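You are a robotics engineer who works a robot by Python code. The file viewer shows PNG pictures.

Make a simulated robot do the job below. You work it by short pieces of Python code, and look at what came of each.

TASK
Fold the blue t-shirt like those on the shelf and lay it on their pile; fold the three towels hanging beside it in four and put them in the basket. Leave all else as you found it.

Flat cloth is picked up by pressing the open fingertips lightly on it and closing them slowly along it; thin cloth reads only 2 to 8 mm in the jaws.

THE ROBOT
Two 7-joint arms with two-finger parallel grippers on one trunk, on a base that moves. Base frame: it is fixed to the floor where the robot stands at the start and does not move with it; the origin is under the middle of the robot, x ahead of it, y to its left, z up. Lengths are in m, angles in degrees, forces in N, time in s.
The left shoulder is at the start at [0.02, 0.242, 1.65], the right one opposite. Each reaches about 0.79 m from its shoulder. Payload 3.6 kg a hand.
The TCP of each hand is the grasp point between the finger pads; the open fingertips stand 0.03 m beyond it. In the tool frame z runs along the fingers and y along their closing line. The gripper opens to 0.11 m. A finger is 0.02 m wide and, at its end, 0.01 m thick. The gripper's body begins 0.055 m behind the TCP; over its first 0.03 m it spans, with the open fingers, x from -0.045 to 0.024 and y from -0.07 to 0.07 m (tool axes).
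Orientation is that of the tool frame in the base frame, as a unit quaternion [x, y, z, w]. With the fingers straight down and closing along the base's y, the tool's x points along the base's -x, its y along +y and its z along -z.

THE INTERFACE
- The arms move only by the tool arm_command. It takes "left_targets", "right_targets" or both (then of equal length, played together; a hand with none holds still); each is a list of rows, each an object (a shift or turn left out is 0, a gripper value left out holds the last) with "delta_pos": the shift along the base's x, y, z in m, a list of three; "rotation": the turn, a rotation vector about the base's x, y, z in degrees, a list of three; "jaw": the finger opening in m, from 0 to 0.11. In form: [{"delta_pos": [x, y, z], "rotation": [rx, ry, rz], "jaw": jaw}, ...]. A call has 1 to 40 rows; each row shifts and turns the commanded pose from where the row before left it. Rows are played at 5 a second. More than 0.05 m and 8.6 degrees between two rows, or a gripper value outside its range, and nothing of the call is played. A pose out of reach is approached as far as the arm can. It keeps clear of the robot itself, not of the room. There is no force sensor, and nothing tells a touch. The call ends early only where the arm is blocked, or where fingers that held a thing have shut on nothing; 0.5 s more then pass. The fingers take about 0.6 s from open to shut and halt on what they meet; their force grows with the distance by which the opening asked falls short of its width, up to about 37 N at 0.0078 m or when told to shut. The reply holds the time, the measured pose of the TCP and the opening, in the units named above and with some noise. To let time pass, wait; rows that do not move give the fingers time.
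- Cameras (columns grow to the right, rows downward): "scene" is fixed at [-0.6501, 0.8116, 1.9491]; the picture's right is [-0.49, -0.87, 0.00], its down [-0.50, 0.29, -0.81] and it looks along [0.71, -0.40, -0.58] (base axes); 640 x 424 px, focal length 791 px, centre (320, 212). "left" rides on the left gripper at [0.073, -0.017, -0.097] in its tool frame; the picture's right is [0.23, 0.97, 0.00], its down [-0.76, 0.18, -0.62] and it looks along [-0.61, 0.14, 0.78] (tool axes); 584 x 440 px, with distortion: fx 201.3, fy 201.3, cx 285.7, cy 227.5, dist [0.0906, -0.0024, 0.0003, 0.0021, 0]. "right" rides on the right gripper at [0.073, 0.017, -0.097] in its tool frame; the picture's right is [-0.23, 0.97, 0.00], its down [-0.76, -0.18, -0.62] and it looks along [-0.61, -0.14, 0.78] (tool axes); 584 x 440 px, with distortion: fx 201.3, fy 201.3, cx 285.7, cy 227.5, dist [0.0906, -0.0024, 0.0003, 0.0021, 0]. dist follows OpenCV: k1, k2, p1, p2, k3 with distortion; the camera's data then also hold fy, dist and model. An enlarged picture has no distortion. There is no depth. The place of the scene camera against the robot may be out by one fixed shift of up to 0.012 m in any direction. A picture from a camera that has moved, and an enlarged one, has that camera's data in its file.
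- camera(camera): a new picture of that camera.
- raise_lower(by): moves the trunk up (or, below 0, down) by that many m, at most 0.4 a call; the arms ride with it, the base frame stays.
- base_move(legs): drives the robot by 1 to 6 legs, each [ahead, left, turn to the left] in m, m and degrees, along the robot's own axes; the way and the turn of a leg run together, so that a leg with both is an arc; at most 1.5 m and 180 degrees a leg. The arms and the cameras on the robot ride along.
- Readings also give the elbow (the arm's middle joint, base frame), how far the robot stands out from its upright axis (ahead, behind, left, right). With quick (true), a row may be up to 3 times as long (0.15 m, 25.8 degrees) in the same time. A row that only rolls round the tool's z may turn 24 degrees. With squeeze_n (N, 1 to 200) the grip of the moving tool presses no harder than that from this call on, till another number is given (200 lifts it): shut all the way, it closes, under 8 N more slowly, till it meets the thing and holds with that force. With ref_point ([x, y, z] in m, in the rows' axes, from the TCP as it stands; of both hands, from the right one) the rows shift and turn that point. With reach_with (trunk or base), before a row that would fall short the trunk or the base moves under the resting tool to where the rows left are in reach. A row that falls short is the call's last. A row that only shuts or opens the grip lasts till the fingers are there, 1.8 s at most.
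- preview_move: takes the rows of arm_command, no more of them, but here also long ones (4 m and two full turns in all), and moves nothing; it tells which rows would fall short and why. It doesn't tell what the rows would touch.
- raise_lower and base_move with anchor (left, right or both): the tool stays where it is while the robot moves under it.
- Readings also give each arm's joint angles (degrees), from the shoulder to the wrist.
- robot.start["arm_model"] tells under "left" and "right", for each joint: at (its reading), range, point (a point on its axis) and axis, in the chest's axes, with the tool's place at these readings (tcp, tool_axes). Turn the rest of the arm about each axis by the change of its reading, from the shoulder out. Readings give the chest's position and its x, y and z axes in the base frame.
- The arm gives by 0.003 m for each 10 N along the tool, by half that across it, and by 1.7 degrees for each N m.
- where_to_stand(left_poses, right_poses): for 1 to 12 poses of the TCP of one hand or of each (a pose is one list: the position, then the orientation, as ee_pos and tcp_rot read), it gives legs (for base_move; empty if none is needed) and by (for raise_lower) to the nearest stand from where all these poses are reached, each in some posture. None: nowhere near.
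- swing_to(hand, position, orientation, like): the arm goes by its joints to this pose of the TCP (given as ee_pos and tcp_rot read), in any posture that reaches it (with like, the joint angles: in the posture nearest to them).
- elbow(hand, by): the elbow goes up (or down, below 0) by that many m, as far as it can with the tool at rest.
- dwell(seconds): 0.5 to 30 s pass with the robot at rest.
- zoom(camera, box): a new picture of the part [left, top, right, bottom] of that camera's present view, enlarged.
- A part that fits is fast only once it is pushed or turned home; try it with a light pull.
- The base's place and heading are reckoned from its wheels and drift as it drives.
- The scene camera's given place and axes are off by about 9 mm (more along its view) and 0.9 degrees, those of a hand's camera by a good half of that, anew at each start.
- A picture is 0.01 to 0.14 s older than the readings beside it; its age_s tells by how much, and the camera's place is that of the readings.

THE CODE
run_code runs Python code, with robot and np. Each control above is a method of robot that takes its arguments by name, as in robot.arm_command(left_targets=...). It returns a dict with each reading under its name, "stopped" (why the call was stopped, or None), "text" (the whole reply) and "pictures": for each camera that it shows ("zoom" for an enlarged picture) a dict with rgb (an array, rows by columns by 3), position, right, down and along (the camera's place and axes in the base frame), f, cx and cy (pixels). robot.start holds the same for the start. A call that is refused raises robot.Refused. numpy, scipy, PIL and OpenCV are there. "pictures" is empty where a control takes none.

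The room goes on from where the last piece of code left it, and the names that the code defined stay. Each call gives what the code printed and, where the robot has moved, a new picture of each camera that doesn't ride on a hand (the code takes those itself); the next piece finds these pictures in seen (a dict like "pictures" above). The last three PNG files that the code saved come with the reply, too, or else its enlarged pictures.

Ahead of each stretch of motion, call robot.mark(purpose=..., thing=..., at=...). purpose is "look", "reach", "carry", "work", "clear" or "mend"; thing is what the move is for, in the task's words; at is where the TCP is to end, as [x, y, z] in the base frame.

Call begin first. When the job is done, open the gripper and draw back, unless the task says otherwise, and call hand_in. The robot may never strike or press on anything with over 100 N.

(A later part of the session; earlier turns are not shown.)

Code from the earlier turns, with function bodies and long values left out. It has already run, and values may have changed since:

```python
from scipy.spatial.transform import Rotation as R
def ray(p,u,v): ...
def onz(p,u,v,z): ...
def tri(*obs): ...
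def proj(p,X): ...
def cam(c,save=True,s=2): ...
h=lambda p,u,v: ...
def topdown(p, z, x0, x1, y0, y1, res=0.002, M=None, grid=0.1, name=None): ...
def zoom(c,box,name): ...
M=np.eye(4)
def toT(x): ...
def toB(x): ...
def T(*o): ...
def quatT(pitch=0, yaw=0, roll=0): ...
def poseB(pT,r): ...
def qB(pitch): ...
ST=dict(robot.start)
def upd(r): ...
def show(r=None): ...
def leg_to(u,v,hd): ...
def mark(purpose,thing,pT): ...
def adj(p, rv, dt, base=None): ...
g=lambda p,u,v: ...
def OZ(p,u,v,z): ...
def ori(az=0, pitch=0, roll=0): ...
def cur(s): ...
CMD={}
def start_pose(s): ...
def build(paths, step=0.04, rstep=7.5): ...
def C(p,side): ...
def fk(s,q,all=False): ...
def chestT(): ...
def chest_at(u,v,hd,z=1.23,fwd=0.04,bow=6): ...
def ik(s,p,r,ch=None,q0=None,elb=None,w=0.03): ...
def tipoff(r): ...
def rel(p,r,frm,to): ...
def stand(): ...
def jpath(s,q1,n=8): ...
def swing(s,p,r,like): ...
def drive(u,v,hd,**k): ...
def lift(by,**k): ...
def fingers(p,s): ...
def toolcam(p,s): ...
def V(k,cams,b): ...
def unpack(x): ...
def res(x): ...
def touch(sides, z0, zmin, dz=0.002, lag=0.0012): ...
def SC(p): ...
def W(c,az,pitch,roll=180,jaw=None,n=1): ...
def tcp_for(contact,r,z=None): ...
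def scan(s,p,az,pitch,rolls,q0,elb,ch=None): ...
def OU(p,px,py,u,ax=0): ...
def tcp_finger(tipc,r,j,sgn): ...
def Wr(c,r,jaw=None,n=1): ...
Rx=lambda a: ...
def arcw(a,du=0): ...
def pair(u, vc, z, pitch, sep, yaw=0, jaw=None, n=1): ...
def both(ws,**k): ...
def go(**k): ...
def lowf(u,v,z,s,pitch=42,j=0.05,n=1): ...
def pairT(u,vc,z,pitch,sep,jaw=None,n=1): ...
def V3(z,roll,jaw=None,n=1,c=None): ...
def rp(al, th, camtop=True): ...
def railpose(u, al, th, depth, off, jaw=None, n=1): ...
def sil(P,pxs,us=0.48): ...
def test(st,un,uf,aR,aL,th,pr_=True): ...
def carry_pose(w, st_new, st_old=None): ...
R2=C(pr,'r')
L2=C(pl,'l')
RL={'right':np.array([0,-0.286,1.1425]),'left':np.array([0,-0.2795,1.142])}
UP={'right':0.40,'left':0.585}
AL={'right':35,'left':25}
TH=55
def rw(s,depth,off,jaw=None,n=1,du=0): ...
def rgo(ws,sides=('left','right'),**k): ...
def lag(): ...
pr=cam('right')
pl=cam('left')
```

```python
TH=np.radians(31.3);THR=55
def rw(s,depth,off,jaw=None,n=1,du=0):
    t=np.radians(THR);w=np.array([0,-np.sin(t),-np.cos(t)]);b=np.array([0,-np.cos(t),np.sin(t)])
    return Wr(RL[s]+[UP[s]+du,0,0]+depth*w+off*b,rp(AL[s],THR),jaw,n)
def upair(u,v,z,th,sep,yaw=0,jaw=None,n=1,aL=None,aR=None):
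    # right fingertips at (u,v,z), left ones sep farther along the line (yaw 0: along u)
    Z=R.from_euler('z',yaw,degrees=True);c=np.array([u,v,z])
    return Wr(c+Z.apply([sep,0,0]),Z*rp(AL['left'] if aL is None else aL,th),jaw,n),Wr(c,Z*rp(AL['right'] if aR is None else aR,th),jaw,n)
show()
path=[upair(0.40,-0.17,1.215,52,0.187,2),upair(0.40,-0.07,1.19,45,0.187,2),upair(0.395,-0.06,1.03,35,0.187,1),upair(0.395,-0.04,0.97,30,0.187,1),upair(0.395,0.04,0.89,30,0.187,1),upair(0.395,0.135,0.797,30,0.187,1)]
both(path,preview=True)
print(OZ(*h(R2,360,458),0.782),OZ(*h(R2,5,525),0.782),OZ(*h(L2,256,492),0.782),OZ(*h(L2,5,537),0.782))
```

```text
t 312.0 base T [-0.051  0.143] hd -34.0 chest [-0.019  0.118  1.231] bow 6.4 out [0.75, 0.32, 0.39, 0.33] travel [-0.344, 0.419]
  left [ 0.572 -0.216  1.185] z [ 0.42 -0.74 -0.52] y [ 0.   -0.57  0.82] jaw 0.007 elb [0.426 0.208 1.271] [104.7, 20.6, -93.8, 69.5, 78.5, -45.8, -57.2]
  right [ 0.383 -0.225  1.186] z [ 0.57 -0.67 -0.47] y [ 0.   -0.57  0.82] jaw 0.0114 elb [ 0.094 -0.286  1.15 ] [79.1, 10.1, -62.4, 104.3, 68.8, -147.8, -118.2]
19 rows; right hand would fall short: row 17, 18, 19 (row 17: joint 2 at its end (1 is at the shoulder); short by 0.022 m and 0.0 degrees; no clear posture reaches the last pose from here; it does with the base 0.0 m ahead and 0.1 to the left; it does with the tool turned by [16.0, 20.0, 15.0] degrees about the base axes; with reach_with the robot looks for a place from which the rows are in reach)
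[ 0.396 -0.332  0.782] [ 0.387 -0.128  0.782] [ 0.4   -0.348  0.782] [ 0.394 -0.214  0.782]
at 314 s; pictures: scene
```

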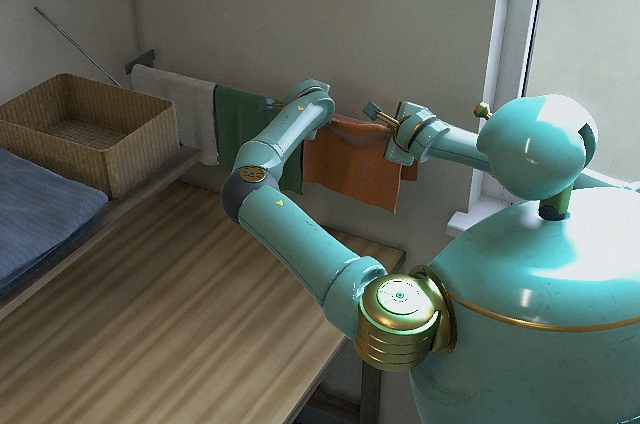

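```python
mark('carry','orange towel',path[2][1][0])
both(path[:3],kw={'squeeze_n':200});lag()
zb=zoom('scene',[230,110,450,300],'z2.png')
p0={s:cur(s)[0] for s in('left','right')}
drive(-0.10,0.12,-9,anchor='both');print(ST['stopped'],{s:(cur(s)[0]-p0[s]).round(4) for s in p0})
pr=cam('right');pl=cam('left')
```

```text
t 316.9 base T [-0.051  0.143] hd -34.0 chest [-0.019  0.118  1.23 ] bow 6.4 out [0.64, 0.32, 0.51, 0.3] travel [-0.344, 0.419]
  left [ 0.568 -0.04   1.053] z [ 0.43 -0.51 -0.74] y [ 0.02 -0.82  0.57] jaw 0.007 elb [0.444 0.34  1.243] [101.3, 45.1, -103.1, 99.0, 74.8, -57.5, -53.4]
  right [ 0.377 -0.045  1.05 ] z [ 0.58 -0.46 -0.67] y [ 0.01 -0.82  0.58] jaw 0.0049 elb [ 0.146 -0.22   1.2  ] [91.5, -4.7, -95.3, 100.3, 83.7, -127.3, -79.4]
{'right': ([-0.0004, 0.001, -0.0003], 0.0049), 'left': ([-0.0008, 0.0014, 0.0007], 0.007)}
t 321.9 base T [-0.099  0.117] hd -9.0 chest [-0.061  0.112  1.231] bow 6.4 out [0.71, 0.3, 0.3, 0.36] travel [-0.344, 0.419]
  left [ 0.569 -0.042  1.053] z [ 0.43 -0.51 -0.74] y [ 0.01 -0.82  0.57] jaw 0.007 elb [0.301 0.278 1.213] [93.7, 1.7, -92.5, 48.7, 97.0, -51.9, -98.2]
  right [ 0.378 -0.047  1.05 ] z [ 0.58 -0.46 -0.67] y [ 0.01 -0.82  0.58] jaw 0.0049 elb [ 0.213 -0.237  1.231] [97.8, 16.2, -101.0, 110.5, 97.9, -135.5, -58.6]
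None {'left': array([ 0.0006, -0.0021, -0.0002]), 'right': array([ 0.0004, -0.0014,  0.0005])}
at 323 s; pictures: scene, z2.png, right.png, left.png
```

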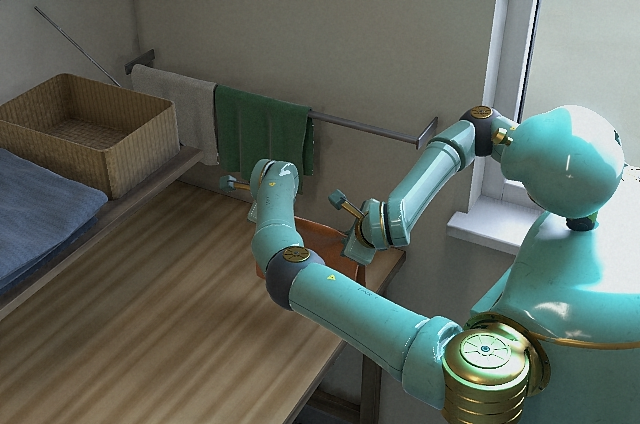

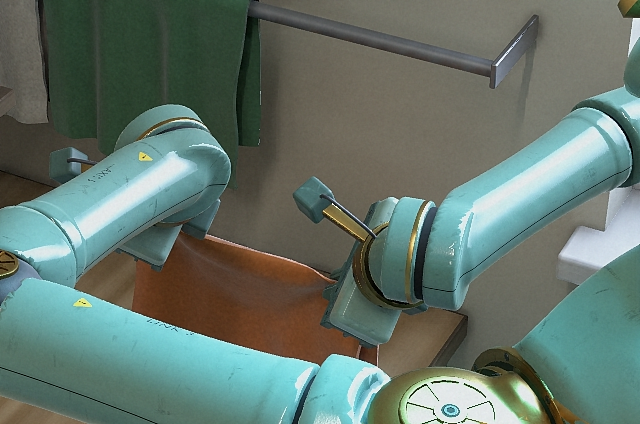

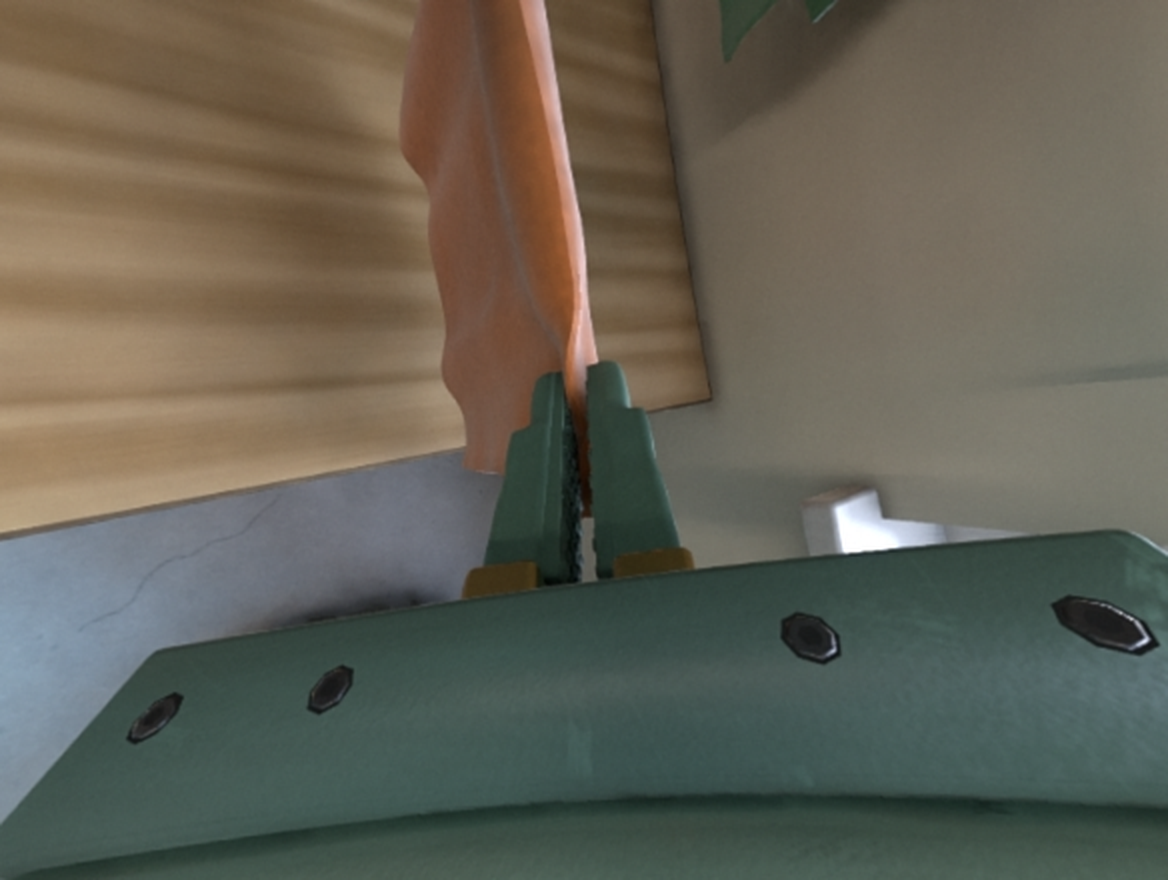

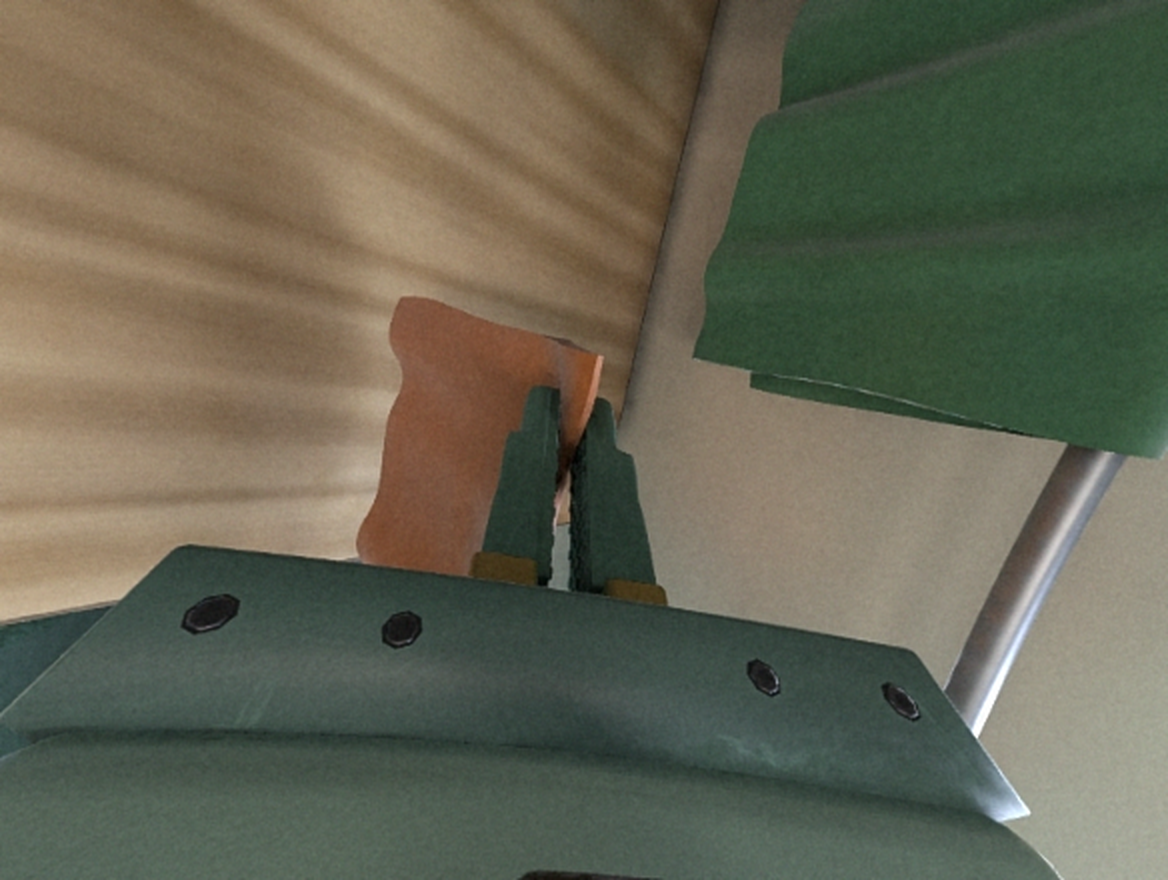

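```python
R3=C(pr,'r');L3=C(pl,'l')
for px in [(710,400),(650,412),(463,447),(250,487),(5,539)]: print(px,OZ(*h(R3,*px),0.782))
print('near hem',[OZ(*h(R3,467,469),z) for z in (0.83,0.85)],'near top',OZ(*h(R3,588,517),1.035))
print('far hem',[OZ(*h(L3,405,297),z) for z in (0.83,0.85)],'far top',OZ(*h(L3,600,357),1.035))
print('green',T(h(L3,694,356),h(R3,727,62)),T(h(L3,751,387),h(R3,814,22)))
path=[upair(0.385,-0.045,0.975,33,0.187,1),upair(0.383,0.04,0.89,32,0.187,1),upair(0.381,0.135,0.80,32,0.187,1)]
both(path,preview=True)
```

```text
(710, 400) [ 0.4   -0.381  0.782]
(650, 412) [ 0.396 -0.288  0.782]
(463, 447) [ 0.391 -0.075  0.782]
(250, 487) [0.386 0.071 0.782]
(5, 539) [0.379 0.169 0.782]
near hem [array([ 0.372, -0.064,  0.83 ]), array([ 0.373, -0.06 ,  0.85 ])] near top [ 0.356 -0.052  1.035]
far hem [array([ 0.617, -0.064,  0.83 ]), array([ 0.615, -0.058,  0.85 ])] far top [ 0.603 -0.063  1.035]
green (array([ 0.632, -0.285,  0.924]), [0.0025, 0.0025]) (array([ 0.616, -0.304,  0.972]), [0.0019, 0.0019])
9 rows; every row is in reach
at 323 s; pictures: scene
```

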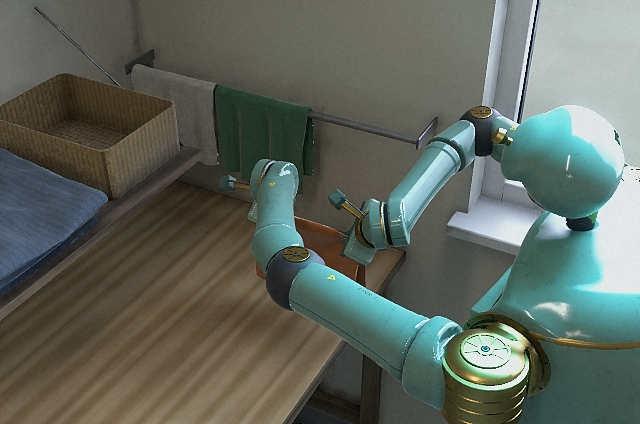

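```python
path=[upair(0.386,-0.055,0.99,34,0.187,-1.5,n=2),upair(0.386,-0.025,0.95,33,0.187,-1.5,n=2),upair(0.388,0.04,0.885,32,0.187,-1.5),upair(0.39,0.105,0.828,34,0.187,-1.5),upair(0.391,0.14,0.803,36,0.187,-1.5),upair(0.391,0.152,0.80,36,0.187,-1.5)]
mark('carry','orange towel',path[-1][1][0])
both(path,step=0.025)
pr=cam('right');pl=cam('left')
```

```text
Traceback (most recent call last):
  File "code119", line 3, in <module>
    both(path,step=0.025)
    ~~~~^^^^^^^^^^^^^^^^^
  File "code61", line 6, in both
    def both(ws,**k): return go(left=[w[0] for w in ws],right=[w[1] for w in ws],**k)
                             ~~^^^^^^^^^^^^^^^^^^^^^^^^^^^^^^^^^^^^^^^^^^^^^^^^^^^^^^
  File "code62", line 8, in go
    if 'fall short' in t and 'reach_with' not in k.get('kw',{}): raise RuntimeError(t)
                                                                 ^^^^^^^^^^^^^^^^^^^^^
RuntimeError: right hand would fall short: row 14, 15 (row 14: joint 2 at its end (1 is at the shoulder); short by 0.018 m and 1.0 degrees; no clear posture reaches the last pose from here; it does with the base 0.071 m ahead and 0.071 to the left; it does with the tool turned by [8.0, 11.0, 7.0] degrees about the base axes; with reach_with the robot looks for a place from which the rows are in reach)
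at 323 s; pictures: scene
```

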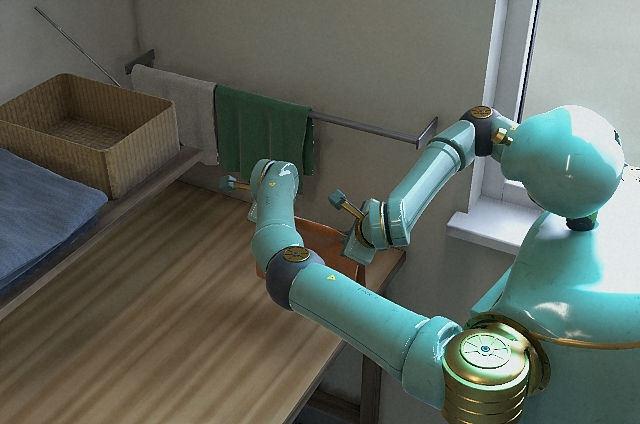

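```python
path=[upair(0.386,-0.07,0.995,33,0.187,-1.5,n=2),upair(0.386,-0.045,0.95,32,0.187,-1.5,n=2),upair(0.388,0.02,0.885,31,0.187,-1.5),upair(0.39,0.085,0.828,30,0.187,-1.5),upair(0.391,0.118,0.803,30,0.187,-1.5),upair(0.391,0.13,0.80,30,0.187,-1.5)]
mark('carry','orange towel',path[-1][1][0])
both(path,step=0.025)
pr=cam('right');pl=cam('left')
```

```text
t 326.5 base T [-0.099  0.117] hd -9.0 chest [-0.061  0.112  1.23 ] bow 6.4 out [0.68, 0.3, 0.39, 0.31] travel [-0.344, 0.419]
  left [0.565 0.14  0.824] z [ 0.41 -0.47 -0.78] y [-0.02 -0.86  0.5 ] jaw 0.0068 elb [0.278 0.387 1.098] [71.3, 20.8, -94.2, 51.6, 94.0, -31.7, -128.5]
  right [0.374 0.144 0.822] z [ 0.56 -0.42 -0.71] y [-0.02 -0.87  0.5 ] jaw 0.0049 elb [ 0.172 -0.02   1.079] [66.1, -23.3, -112.2, 51.8, 65.3, -106.3, -70.0]
at 327 s; pictures: scene, right.png, left.png
```

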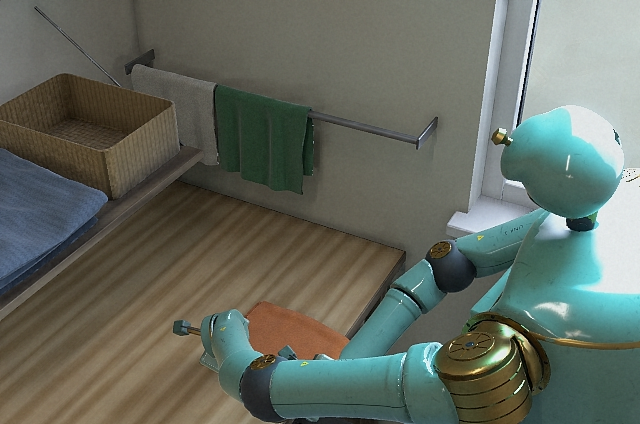

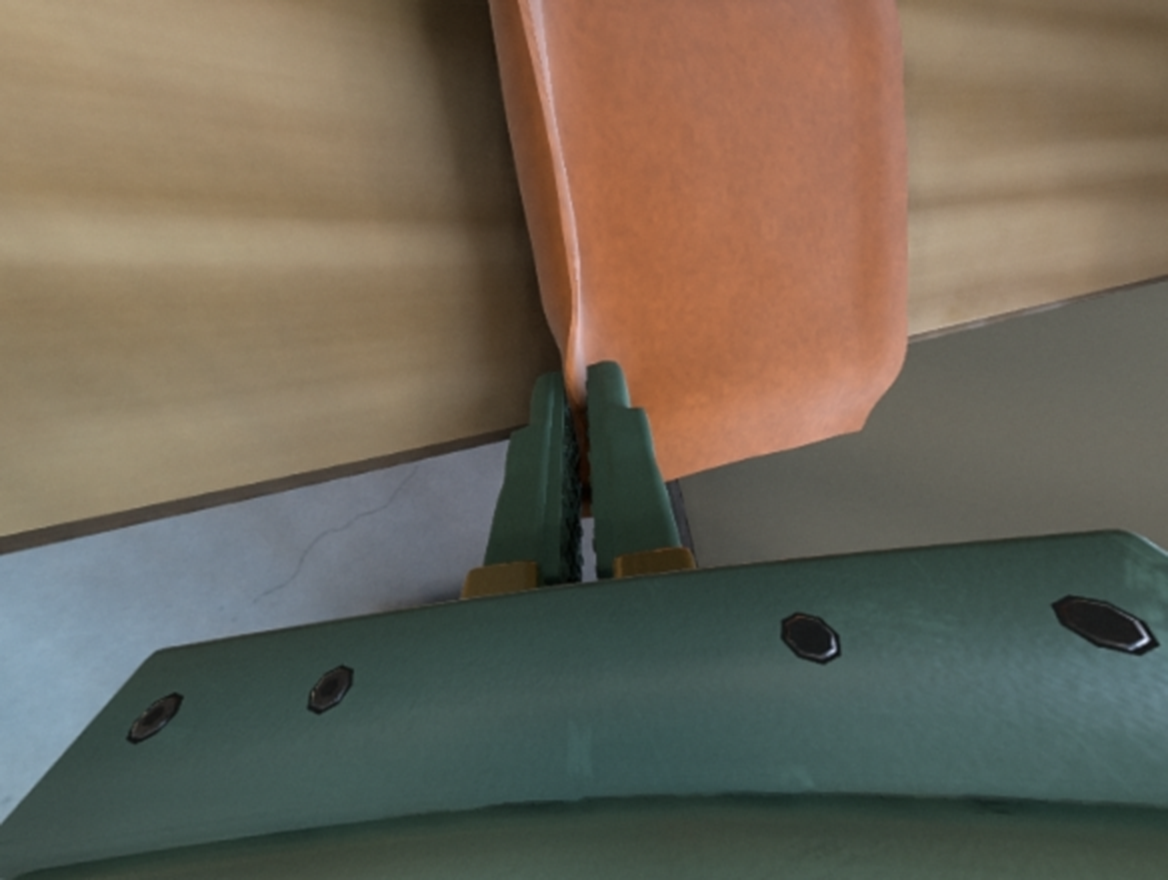

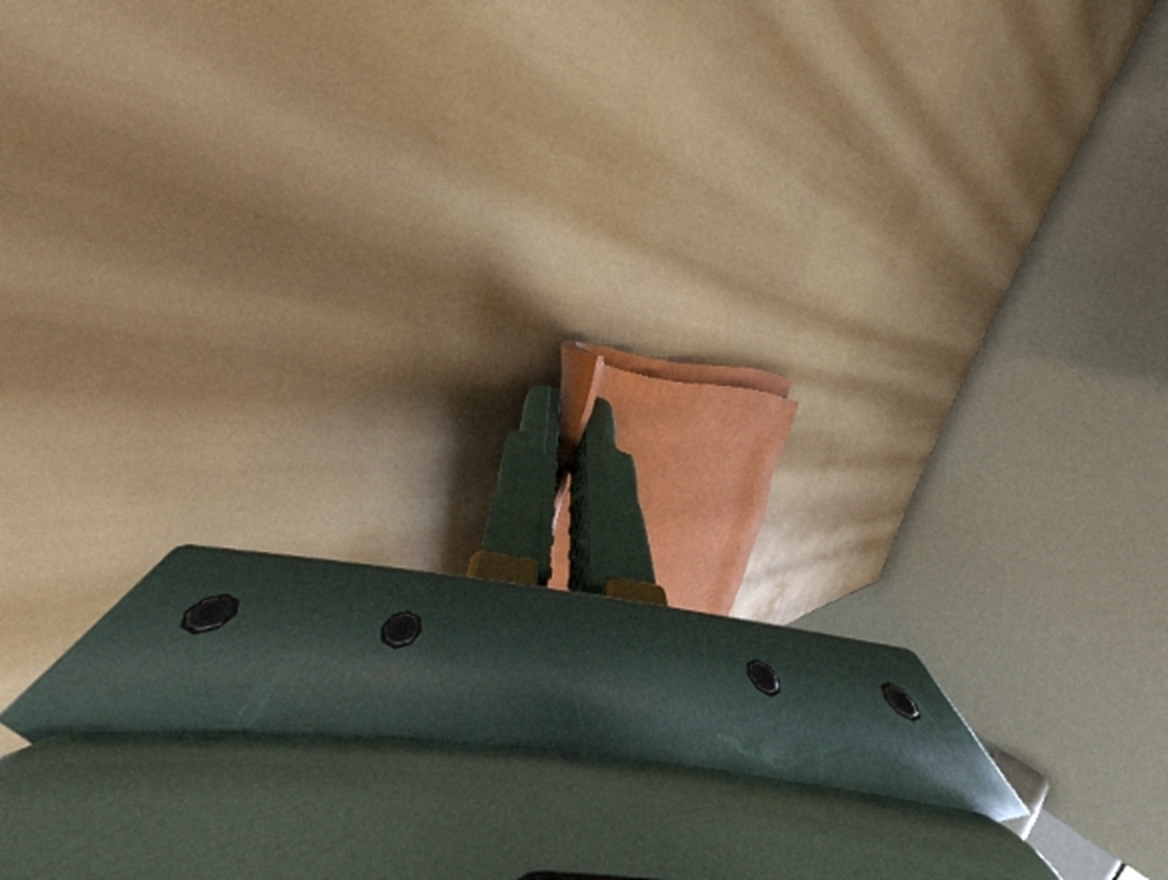

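```python
R4=C(pr,'r');L4=C(pl,'l')
print('table edge',[OZ(*h(R4,*px),0.782) for px in [(910,338),(1160,276),(510,428),(250,485),(5,537)]])
print('near hem corner',[OZ(*h(R4,863,430),z) for z in (0.765,0.775,0.785)],'edge',[OZ(*h(R4,700,474),z) for z in (0.775,0.785)],'hem',OZ(*h(R4,907,300),0.79),OZ(*h(R4,900,50),0.79))
print('far top',OZ(*h(L4,798,403),0.79),OZ(*h(L4,690,384),0.79),'far bottom',OZ(*h(L4,790,380),0.786),OZ(*h(L4,690,364),0.786),OZ(*h(L4,563,342),0.79))
z=zoom('scene',[220,280,380,386],'z1.png')
```

```text
table edge [array([ 0.391, -0.068,  0.782]), array([ 0.401, -0.318,  0.782]), array([0.385, 0.152, 0.782]), array([0.383, 0.225, 0.782]), array([0.381, 0.265, 0.782])]
near hem corner [array([ 0.347, -0.05 ,  0.765]), array([ 0.349, -0.035,  0.775]), array([ 0.351, -0.02 ,  0.785])] edge [array([0.35 , 0.07 , 0.775]), array([0.352, 0.078, 0.785])] hem [ 0.409 -0.054  0.79 ] [ 0.519 -0.064  0.79 ]
far top [ 0.595 -0.052  0.79 ] [0.595 0.051 0.79 ] far bottom [ 0.607 -0.042  0.786] [0.604 0.05  0.786] [0.601 0.126 0.79 ]
at 327 s; pictures: z1.png
```

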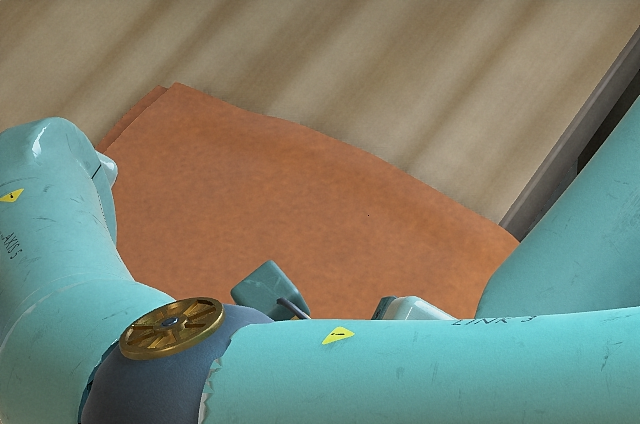

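```python
def epair(u,vR,z,pitch,sep,az=0,jaw=None,n=1,yaw=0,azL=None):
    # level-type grips, cameras outward: right tips at (u,vR,z), left sep farther along the line (yaw 0: along +v)
    Z=R.from_euler('z',yaw,degrees=True);c=np.array([u,vR,z]);P=R.from_euler('y',90-pitch,degrees=True)
    aL=az if azL is None else azL
    return Wr(c+Z.apply([0,sep,0]),Z*P*ori(aL,90,-90),jaw,n),Wr(c,Z*P*ori(az,90,90),jaw,n)
def chk(ws,q0L,q0R,ch=None):
    q={'left':np.array(q0L,float),'right':np.array(q0R,float)}
    for w in ws:
        out=''
        for s,x in zip(('left','right'),w):
            q[s],e,Wp=ik(s,x[0],x[1],ch,q[s]);out+=f' {s[0]} {q[s].round()} e{e:.3f} elb{Wp[3].round(2)} wr{Wp[5].round(2)}\n'
        print(out)
for az in (10,25):
    print('AZ',az)
    chk([epair(0.335,-0.03,0.785,90,0.155,az),epair(0.383,-0.03,0.785,90,0.155,az),epair(0.38,-0.03,1.0,60,0.155,az,yaw=-45),epair(0.38,0.04,1.0,40,0.155,az,yaw=-90),epair(0.38,-0.09,0.875,40,0.155,az,yaw=-90),epair(0.38,0.0,0.81,40,0.155,az,yaw=-90)],[27,23,-94,87,-39,-102,58],[27,23,-94,87,-39,-102,58])
```

```text
AZ 10
 l [  21.    6.  -81.   69.  -35. -113.   61.] e0.000 elb[0.08 0.34 0.93] wr[0.12 0.09 0.79]
 r [  40.   27. -106.   82.  -49.  -84.   65.] e0.000 elb[ 0.05 -0.27  0.98] wr[ 0.12 -0.07  0.79]

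 l [  26.    5.  -81.   63.  -33. -108.   61.] e0.000 elb[0.11 0.33 0.94] wr[0.17 0.09 0.79]
 r [  44.   23. -106.   75.  -49.  -79.   67.] e0.000 elb[ 0.07 -0.25  0.99] wr[ 0.17 -0.07  0.79]

 l [ 77.  37. -89. 111.  32. -63.  -6.] e0.000 elb[0.27 0.47 1.14] wr[0.33 0.19 1.11]
 r [  29.   -5.  -49.  112.    2. -130.   16.] e0.000 elb[ 0.06 -0.1   0.95] wr[0.22 0.08 1.11]

 l [  73.   19.  -58.   67.  100.  -76. -108.] e0.000 elb[0.29 0.38 1.12] wr[0.5  0.18 1.17]
 r [ 100.  -14. -108.   69.  132. -140.  121.] e0.000 elb[ 0.23 -0.08  1.24] wr[0.34 0.18 1.17]

 l [  74.  -16.  -61.   11.  100.  -54. -144.] e0.008 elb[0.25 0.19 1.13] wr[0.49 0.05 1.04]
 r [  86.    6. -112.   81.  103. -124.  112.] e0.000 elb[ 0.22 -0.18  1.16] wr[0.34 0.05 1.04]

 l [  70.  -11.  -54.    4.  106.  -55. -163.] e0.003 elb[0.26 0.22 1.11] wr[0.5  0.14 0.97]
 r [  75.  -13. -113.   54.   96. -118.  105.] e0.000 elb[ 0.2  -0.08  1.11] wr[0.34 0.14 0.98]

AZ 25
 l [  19.   -7.  -70.   54.  -33. -122.   67.] e0.000 elb[0.06 0.27 0.93] wr[0.14 0.03 0.79]
 r [  48.   31. -116.   81.  -61.  -76.   75.] e0.000 elb[ 0.07 -0.29  1.01] wr[ 0.14 -0.12  0.79]

 l [  26.   -9.  -70.   46.  -31. -116.   67.] e0.000 elb[0.09 0.26 0.95] wr[0.18 0.03 0.79]
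 r [  51.   27. -116.   73.  -61.  -71.   79.] e0.000 elb[ 0.09 -0.28  1.01] wr[ 0.18 -0.12  0.79]

 l [ 62.  26. -74. 110.  28. -91.  -5.] e0.000 elb[0.26 0.42 1.07] wr[0.3  0.14 1.1 ]
 r [  40.   16.  -63.  123.   22. -126.   32.] e0.000 elb[ 0.09 -0.22  0.98] wr[0.19 0.03 1.1 ]

 l [ 69.  23. -62.  84.  75. -67. -91.] e0.000 elb[0.28 0.4  1.1 ] wr[0.44 0.17 1.15]
 r [  39.  -21.  -46.   88.   30. -162.   79.] e0.022 elb[ 0.11 -0.03  1.  ] wr[0.28 0.15 1.14]

 l [  66.   -4.  -68.   44.   64.  -43. -106.] e0.000 elb[0.26 0.25 1.08] wr[0.44 0.04 1.03]
 r [  35.    4.  -51.   94.   32. -142.   76.] e0.000 elb[ 0.08 -0.16  0.96] wr[0.29 0.04 1.03]

 l [  58.    9.  -69.   53.   66.  -37. -114.] e0.000 elb[0.25 0.33 1.04] wr[0.44 0.13 0.96]
 r [  38.   -8.  -62.   71.   26. -130.   83.] e0.000 elb[ 0.1  -0.09  0.97] wr[0.29 0.13 0.96]
at 327 s; pictures: none, as the robot has not moved
```

```python
e0=epair(0.33,-0.05,0.783,90,0.155,25,0.045,azL=20,yaw=2)
mark('clear','orange towel',upair(0.38,0.135,0.85,27,0.187,-1.5)[1][0])
both([upair(0.391,0.131,0.806,29,0.187,-1.5,0.03,3),upair(0.385,0.135,0.835,25,0.187,-1.5,None,2)],quiet=True)
mark('reach','orange towel',e0[1][0])
rl=Wr([0.50,0.135,0.88],ori(-10,50,-135),0.045);rr=Wr([0.37,0.03,0.865],ori(0,58,150),0.045)
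rl2=Wr([0.38,0.125,0.85],ori(12,78,-103),0.045);rr2=Wr([0.335,-0.035,0.82],ori(18,80,108),0.045)
go(left=[rl,rl2,e0[0]],right=[rr,rr2,e0[1]],rstep=8.3)
ps=cam('scene',False);pr=cam('right');pl=cam('left')
```

```text
t 332.5 base T [-0.099  0.117] hd -9.0 chest [-0.062  0.113  1.231] bow 6.4 out [0.45, 0.3, 0.3, 0.47] travel [-0.344, 0.419]
  left [0.296 0.095 0.784] z [ 0.93  0.38 -0.  ] y [0. 0. 1.] jaw 0.0458 elb [0.083 0.267 0.939] [24.4, -6.9, -83.5, 53.2, -16.0, -130.6, 75.0]
  right [ 0.303 -0.063  0.783] z [0.89 0.46 0.01] y [ 0.01 -0.   -1.  ] jaw 0.046 elb [ 0.071 -0.305  1.018] [49.6, 33.1, -118.8, 80.6, -64.5, -76.2, 79.9]
at 333 s; pictures: scene, right.png, left.png
```

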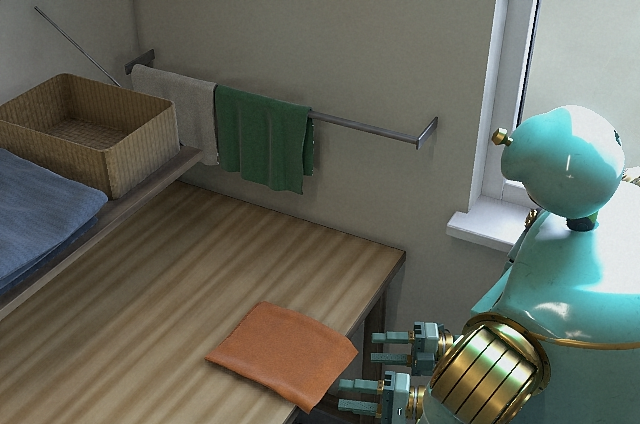

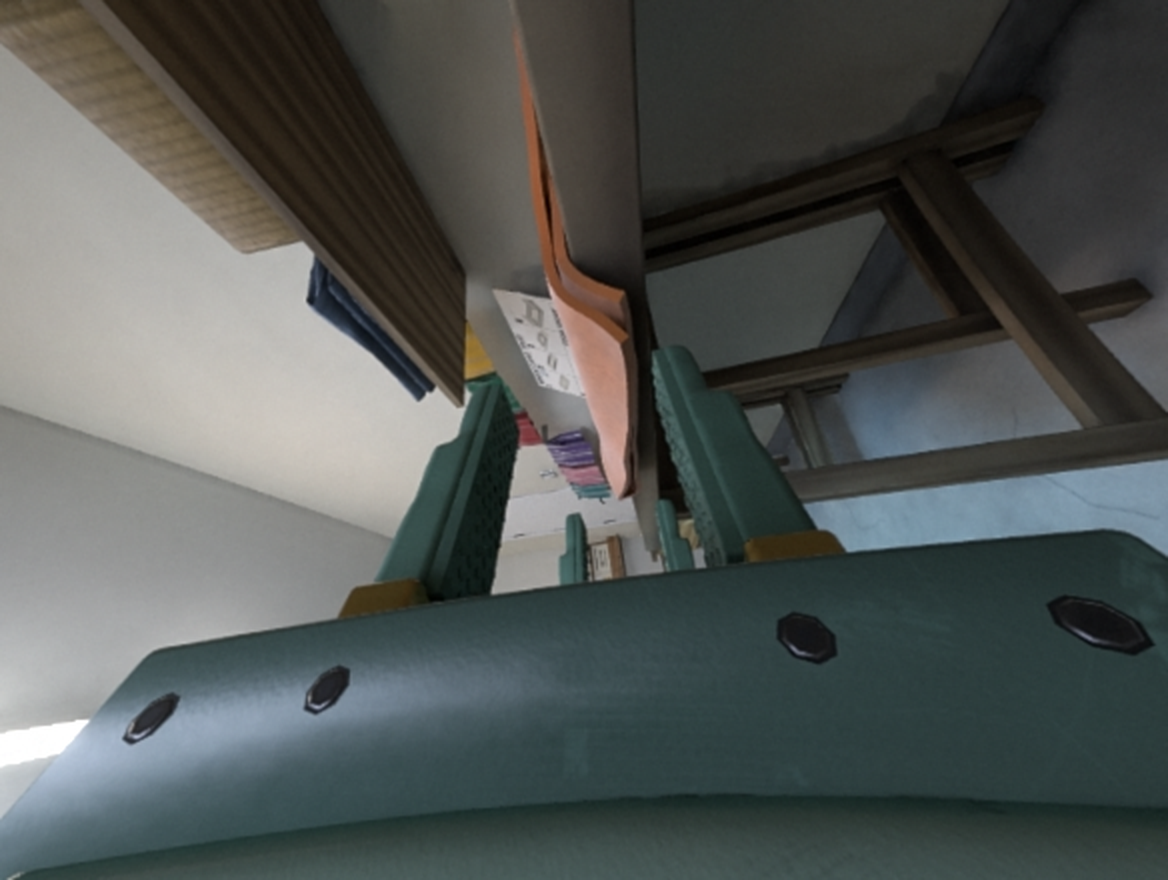

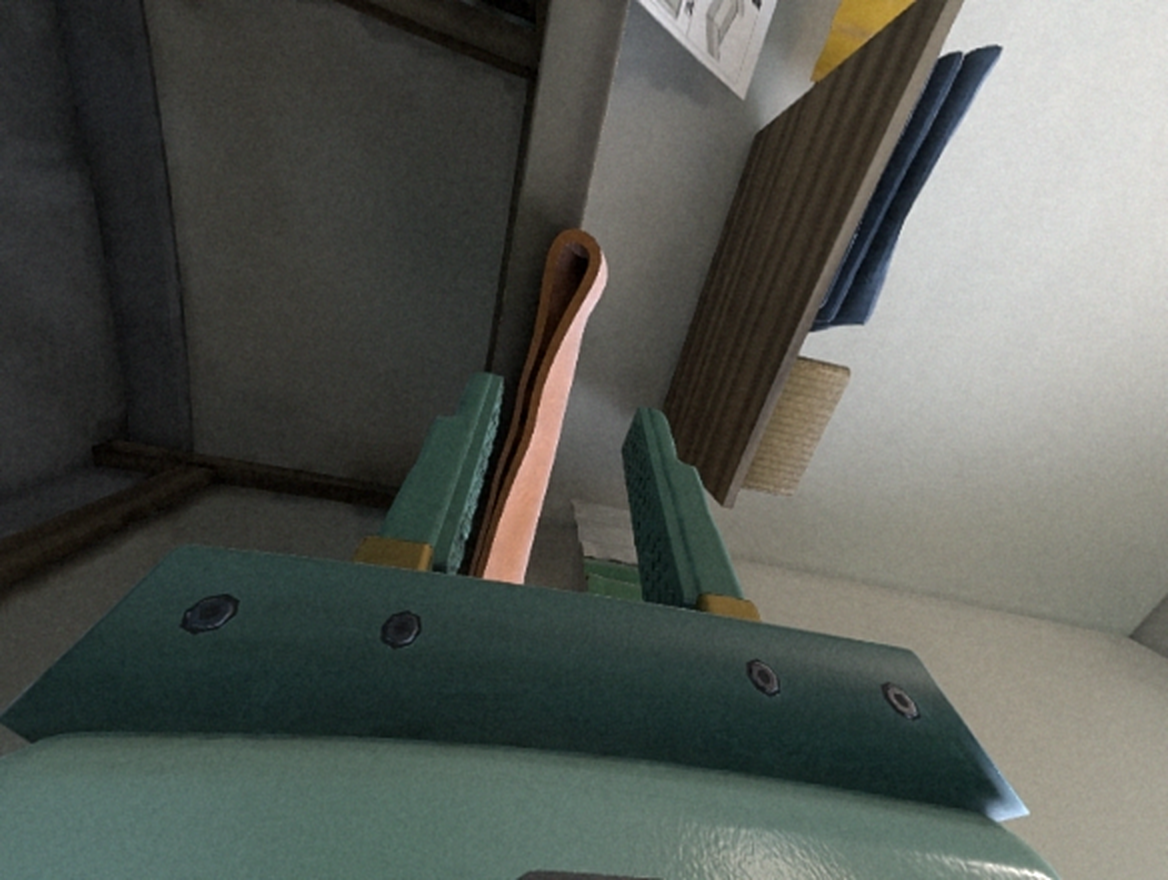

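```python
R5=C(pr,'r');L5=C(pl,'l');S=SC(ps)
z=zoom('scene',[195,290,375,420],'z1.png');Z5=SC(z)
print('hem corner',T(h(R5,626,338),(S,357,351.5)))
print('C corner',T(h(R5,625,497),h(L5,575,232)),T(h(L5,575,232),(S,308,412)))
print('lower hem corner',[OU(*h(R5,625,293),u) for u in (0.36,0.365,0.37)])
print('face',[OZ(*h(R5,*px),0.755) for px in [(636,20),(640,200)]],OU(*h(R5,636,20),0.39),OU(*h(R5,514,10),0.39))
print('left edge pts',[OU(*h(L5,*px),0.352) for px in [(548,270),(535,340),(505,440),(475,560)]])
im=topdown(S,0.787,0.3,0.68,-0.15,0.25,res=0.0006,M=M,grid=0.05,name='z2.png')
```

```text
hem corner (array([ 0.354, -0.042,  0.767]), [0.0002, 0.0002])
C corner (array([0.363, 0.17 , 0.779]), [0.003, 0.003]) (array([0.358, 0.164, 0.779]), [0.0064, 0.0064])
lower hem corner [array([ 0.36  , -0.0564,  0.7654]), array([ 0.365 , -0.0514,  0.765 ]), array([ 0.37  , -0.0464,  0.7647])]
face [array([ 0.394, -0.104,  0.755]), array([ 0.395, -0.06 ,  0.755])] [ 0.39   -0.1054  0.7556] [ 0.39   -0.1134  0.7827]
left edge pts [array([0.352 , 0.1529, 0.7682]), array([0.352 , 0.1271, 0.7683]), array([0.352 , 0.0838, 0.7639]), array([0.352 , 0.0239, 0.7609])]
at 333 s; pictures: z1.png, z2.png
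```

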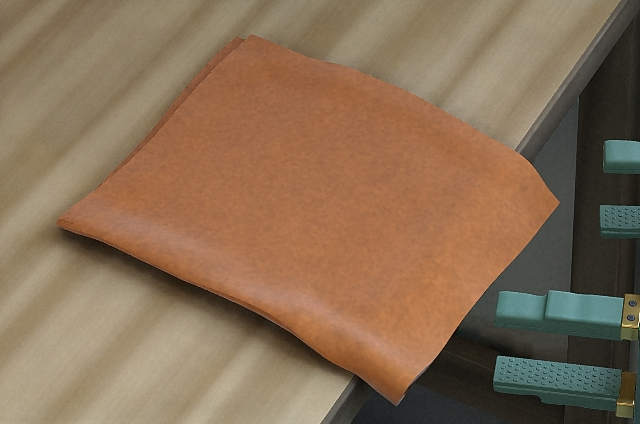

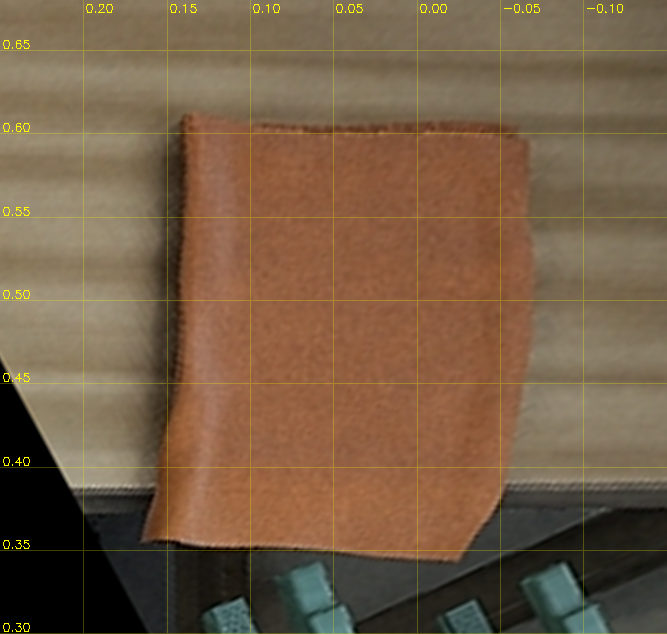

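```python
def ep(u,vR,z,pitch=90,jaw=None,n=1,yaw=1.3,sep=0.156): return epair(u,vR,z,pitch,sep,24,jaw,n,yaw,azL=20)
mark('reach','orange towel',ep(0.383,-0.018,0.787)[1][0])
both([ep(0.35,-0.032,0.776,jaw=0.05,n=2),ep(0.3825,-0.018,0.776,n=3),ep(0.3825,-0.018,0.786,jaw=0.016,n=4),ep(0.3825,-0.018,0.787,jaw=0.0,n=1)]);lag()
pr=cam('right');pl=cam('left')
```

```text
t 335.2 base T [-0.099  0.117] hd -9.0 chest [-0.062  0.112  1.23 ] bow 6.4 out [0.5, 0.3, 0.3, 0.43] travel [-0.344, 0.419]
  left [0.35  0.128 0.788] z [ 0.93  0.37 -0.  ] y [ 0. -0.  1.] jaw 0.007 elb [0.116 0.296 0.944] [29.7, -0.6, -83.5, 56.7, -15.5, -123.9, 71.0]
  right [ 0.355 -0.03   0.787] z [ 0.9   0.43 -0.  ] y [-0.  0. -1.] jaw 0.0052 elb [ 0.095 -0.272  1.012] [51.0, 25.9, -115.0, 74.2, -61.1, -70.3, 77.2]
{'left': ([-0.0006, 0.001, 0.0007], 0.007), 'right': ([-0.0009, 0.0012, 0.0003], 0.0052)}
at 335 s; pictures: scene, right.png, left.png
```

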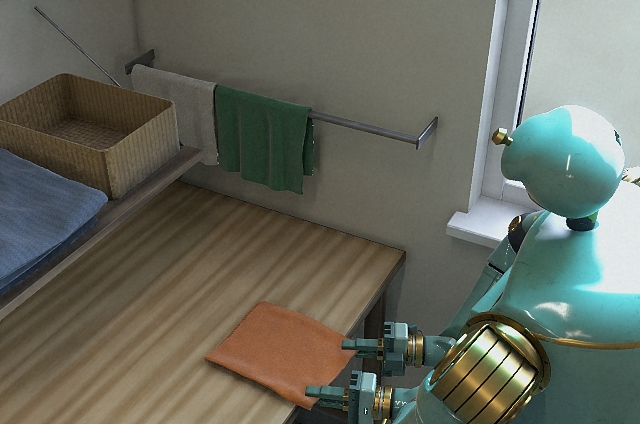

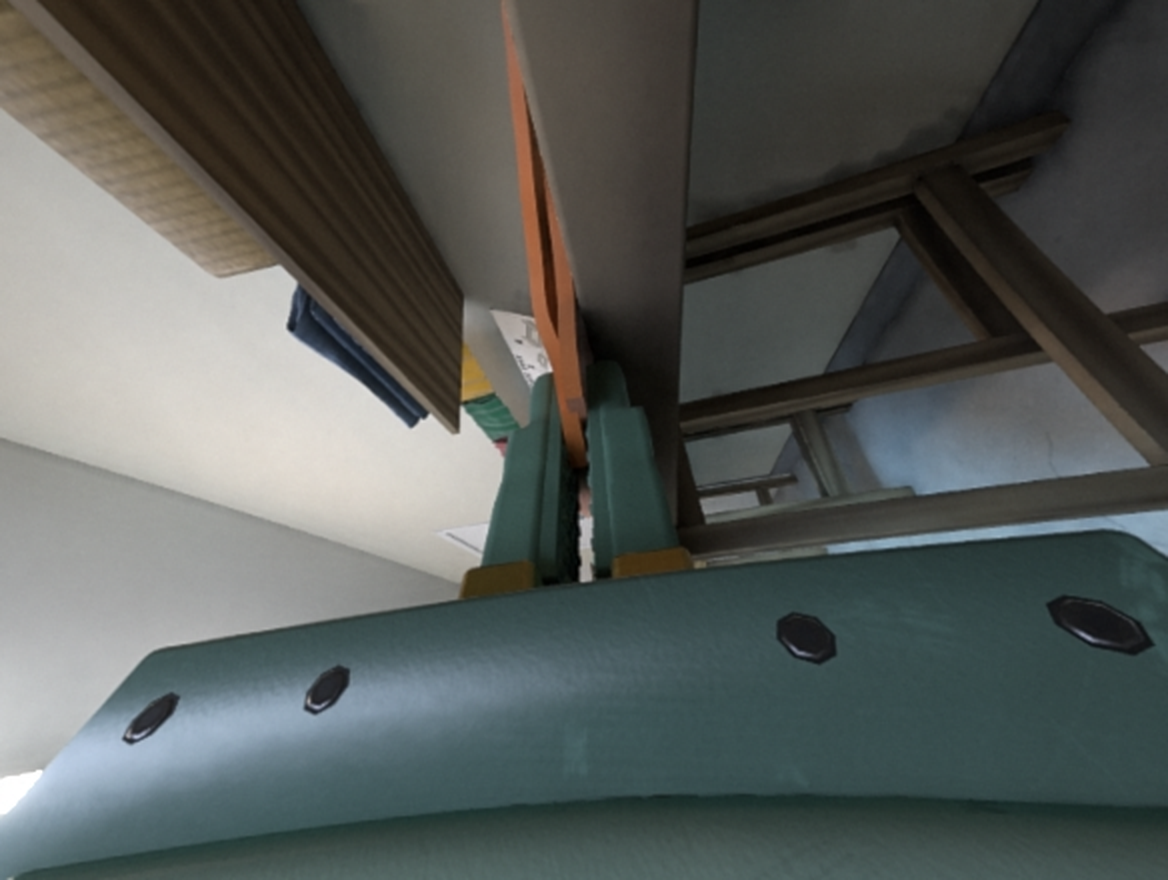

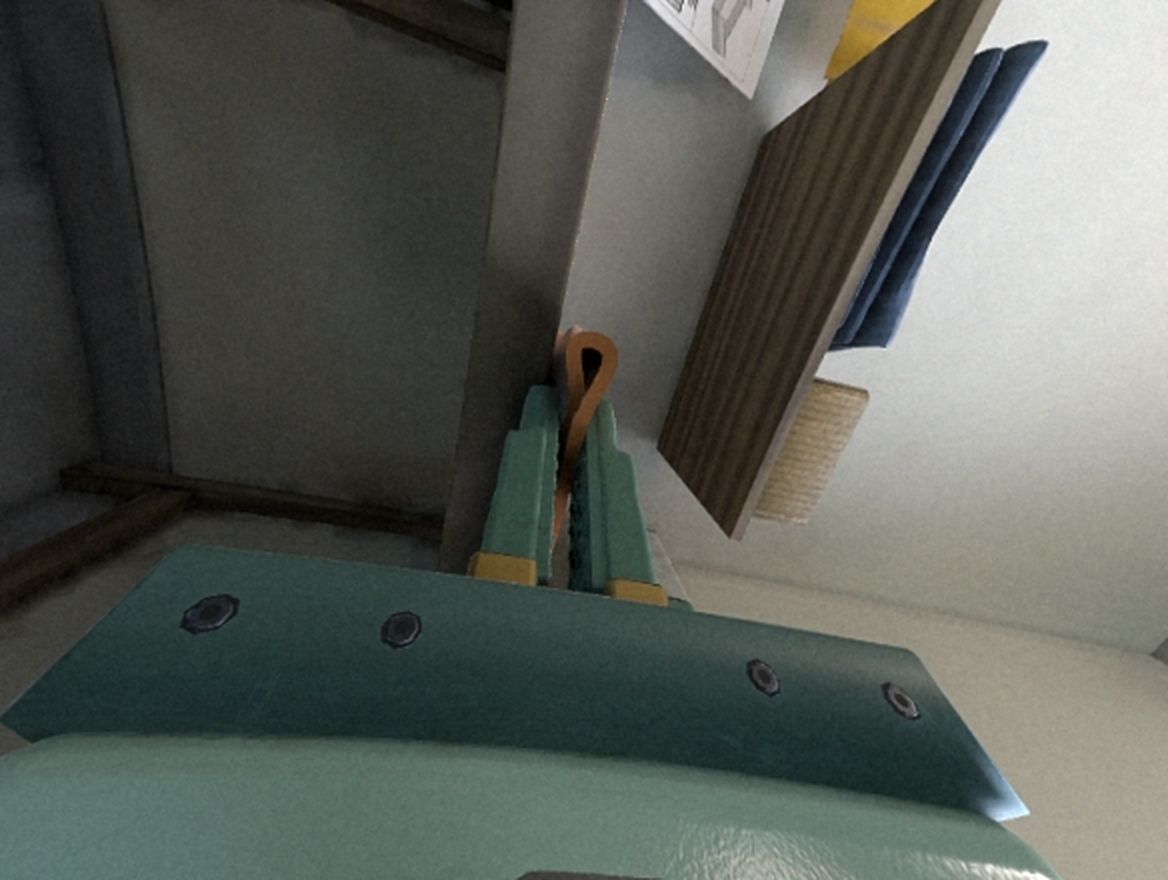

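```python
ZY=-80;ZB=np.array([0.375,0.035])   # right fingertips' place when on the line of the open edges
def zp(s,z,pitch=42,jaw=None,n=1,dl=0.0,yaw=None):
    y=np.radians(ZY);F=np.array([np.cos(y),np.sin(y)]);Ln=np.array([-np.sin(y),np.cos(y)]);c=ZB+s*F+dl*Ln
    return ep(c[0],c[1],z,pitch,jaw,n,yaw=ZY if yaw is None else yaw)
path=[ep(0.39,-0.012,0.85,80,yaw=-3),ep(0.39,0.02,0.96,60,yaw=-35),zp(-0.03,1.025,42),zp(-0.025,1.0,42,n=2),zp(0.02,0.96,42,n=3),zp(0.07,0.915,42,n=3),zp(0.105,0.885,42,n=2)]
rest=[zp(0.075,0.86,44),zp(0.045,0.83,46),zp(0.03,0.812,46)]
both(path+rest,preview=True)
```

```text
30 rows; right hand would fall short: row 13, 14, 15 (row 13: the arm would meet the robot's body; short by 0.005 m and 3.0 degrees; another posture of the arm reaches the last pose; with reach_with the robot looks for a place from which the rows are in reach)
at 335 s; pictures: scene
```

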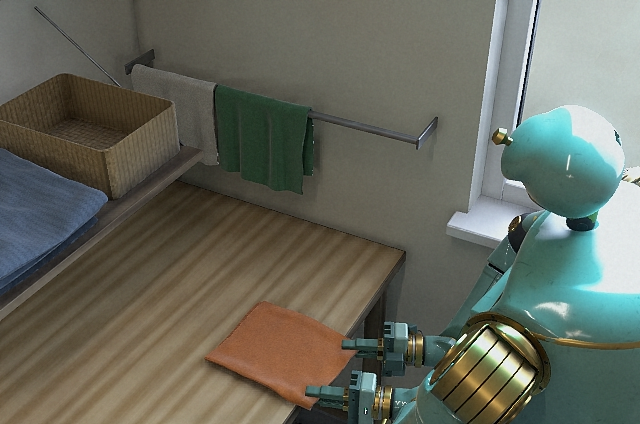

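```python
for vb,p0,zy in [(0.035,30,-80),(0.01,35,-80),(-0.01,38,-80),(0.0,32,-80),(0.01,35,-75)]:
    ZB=np.array([0.375,vb]);ZY=zy
    path=[ep(0.39,-0.015,0.85,80,yaw=-3),ep(0.39,vb-0.015,0.96,55,yaw=-35),zp(-0.03,1.025,p0),zp(-0.025,1.0,p0,n=2),zp(0.02,0.96,p0,n=3),zp(0.07,0.915,38,n=3),zp(0.105,0.885,42,n=2)]
    rest=[zp(0.075,0.86,44),zp(0.045,0.83,46),zp(0.03,0.812,46)]
    print(vb,p0,zy,end=' ');both(path+rest,preview=True)
```

```text
0.035 30 -80 30 rows; every row is in reach
0.01 35 -80 30 rows; every row is in reach
-0.01 38 -80 30 rows; every row is in reach
0.0 32 -80 30 rows; every row is in reach
0.01 35 -75 29 rows; every row is in reach
at 335 s; pictures: scene
```

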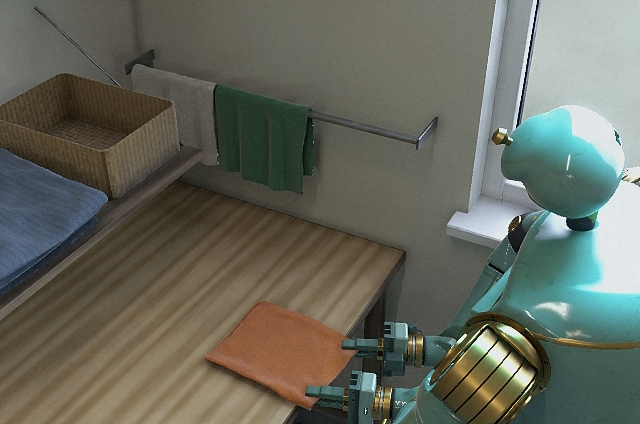

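```python
ZB=np.array([0.375,0.02]);ZY=-80
mark('work','orange towel',zp(0.105,0.885)[1][0])
both([ep(0.39,-0.015,0.85,80,yaw=-3),ep(0.39,0.005,0.96,55,yaw=-35),zp(-0.03,1.025,32)])
ps=cam('scene');pr=cam('right');pl=cam('left')
```

```text
t 339.3 base T [-0.099  0.117] hd -9.0 chest [-0.061  0.112  1.23 ] bow 6.4 out [0.63, 0.3, 0.44, 0.3] travel [-0.344, 0.419]
  left [0.508 0.09  1.05 ] z [ 0.42 -0.43 -0.8 ] y [ 0.15 -0.84  0.53] jaw 0.007 elb [0.298 0.43  1.201] [90.5, 29.7, -86.3, 89.6, 86.8, -66.9, -72.2]
  right [0.356 0.064 1.05 ] z [ 0.49 -0.41 -0.77] y [-0.15  0.83 -0.53] jaw 0.0049 elb [ 0.231 -0.145  1.222] [95.6, -1.0, -94.9, 97.7, 112.7, -142.2, 123.8]
at 342 s; pictures: scene, scene.png, right.png, left.png
```

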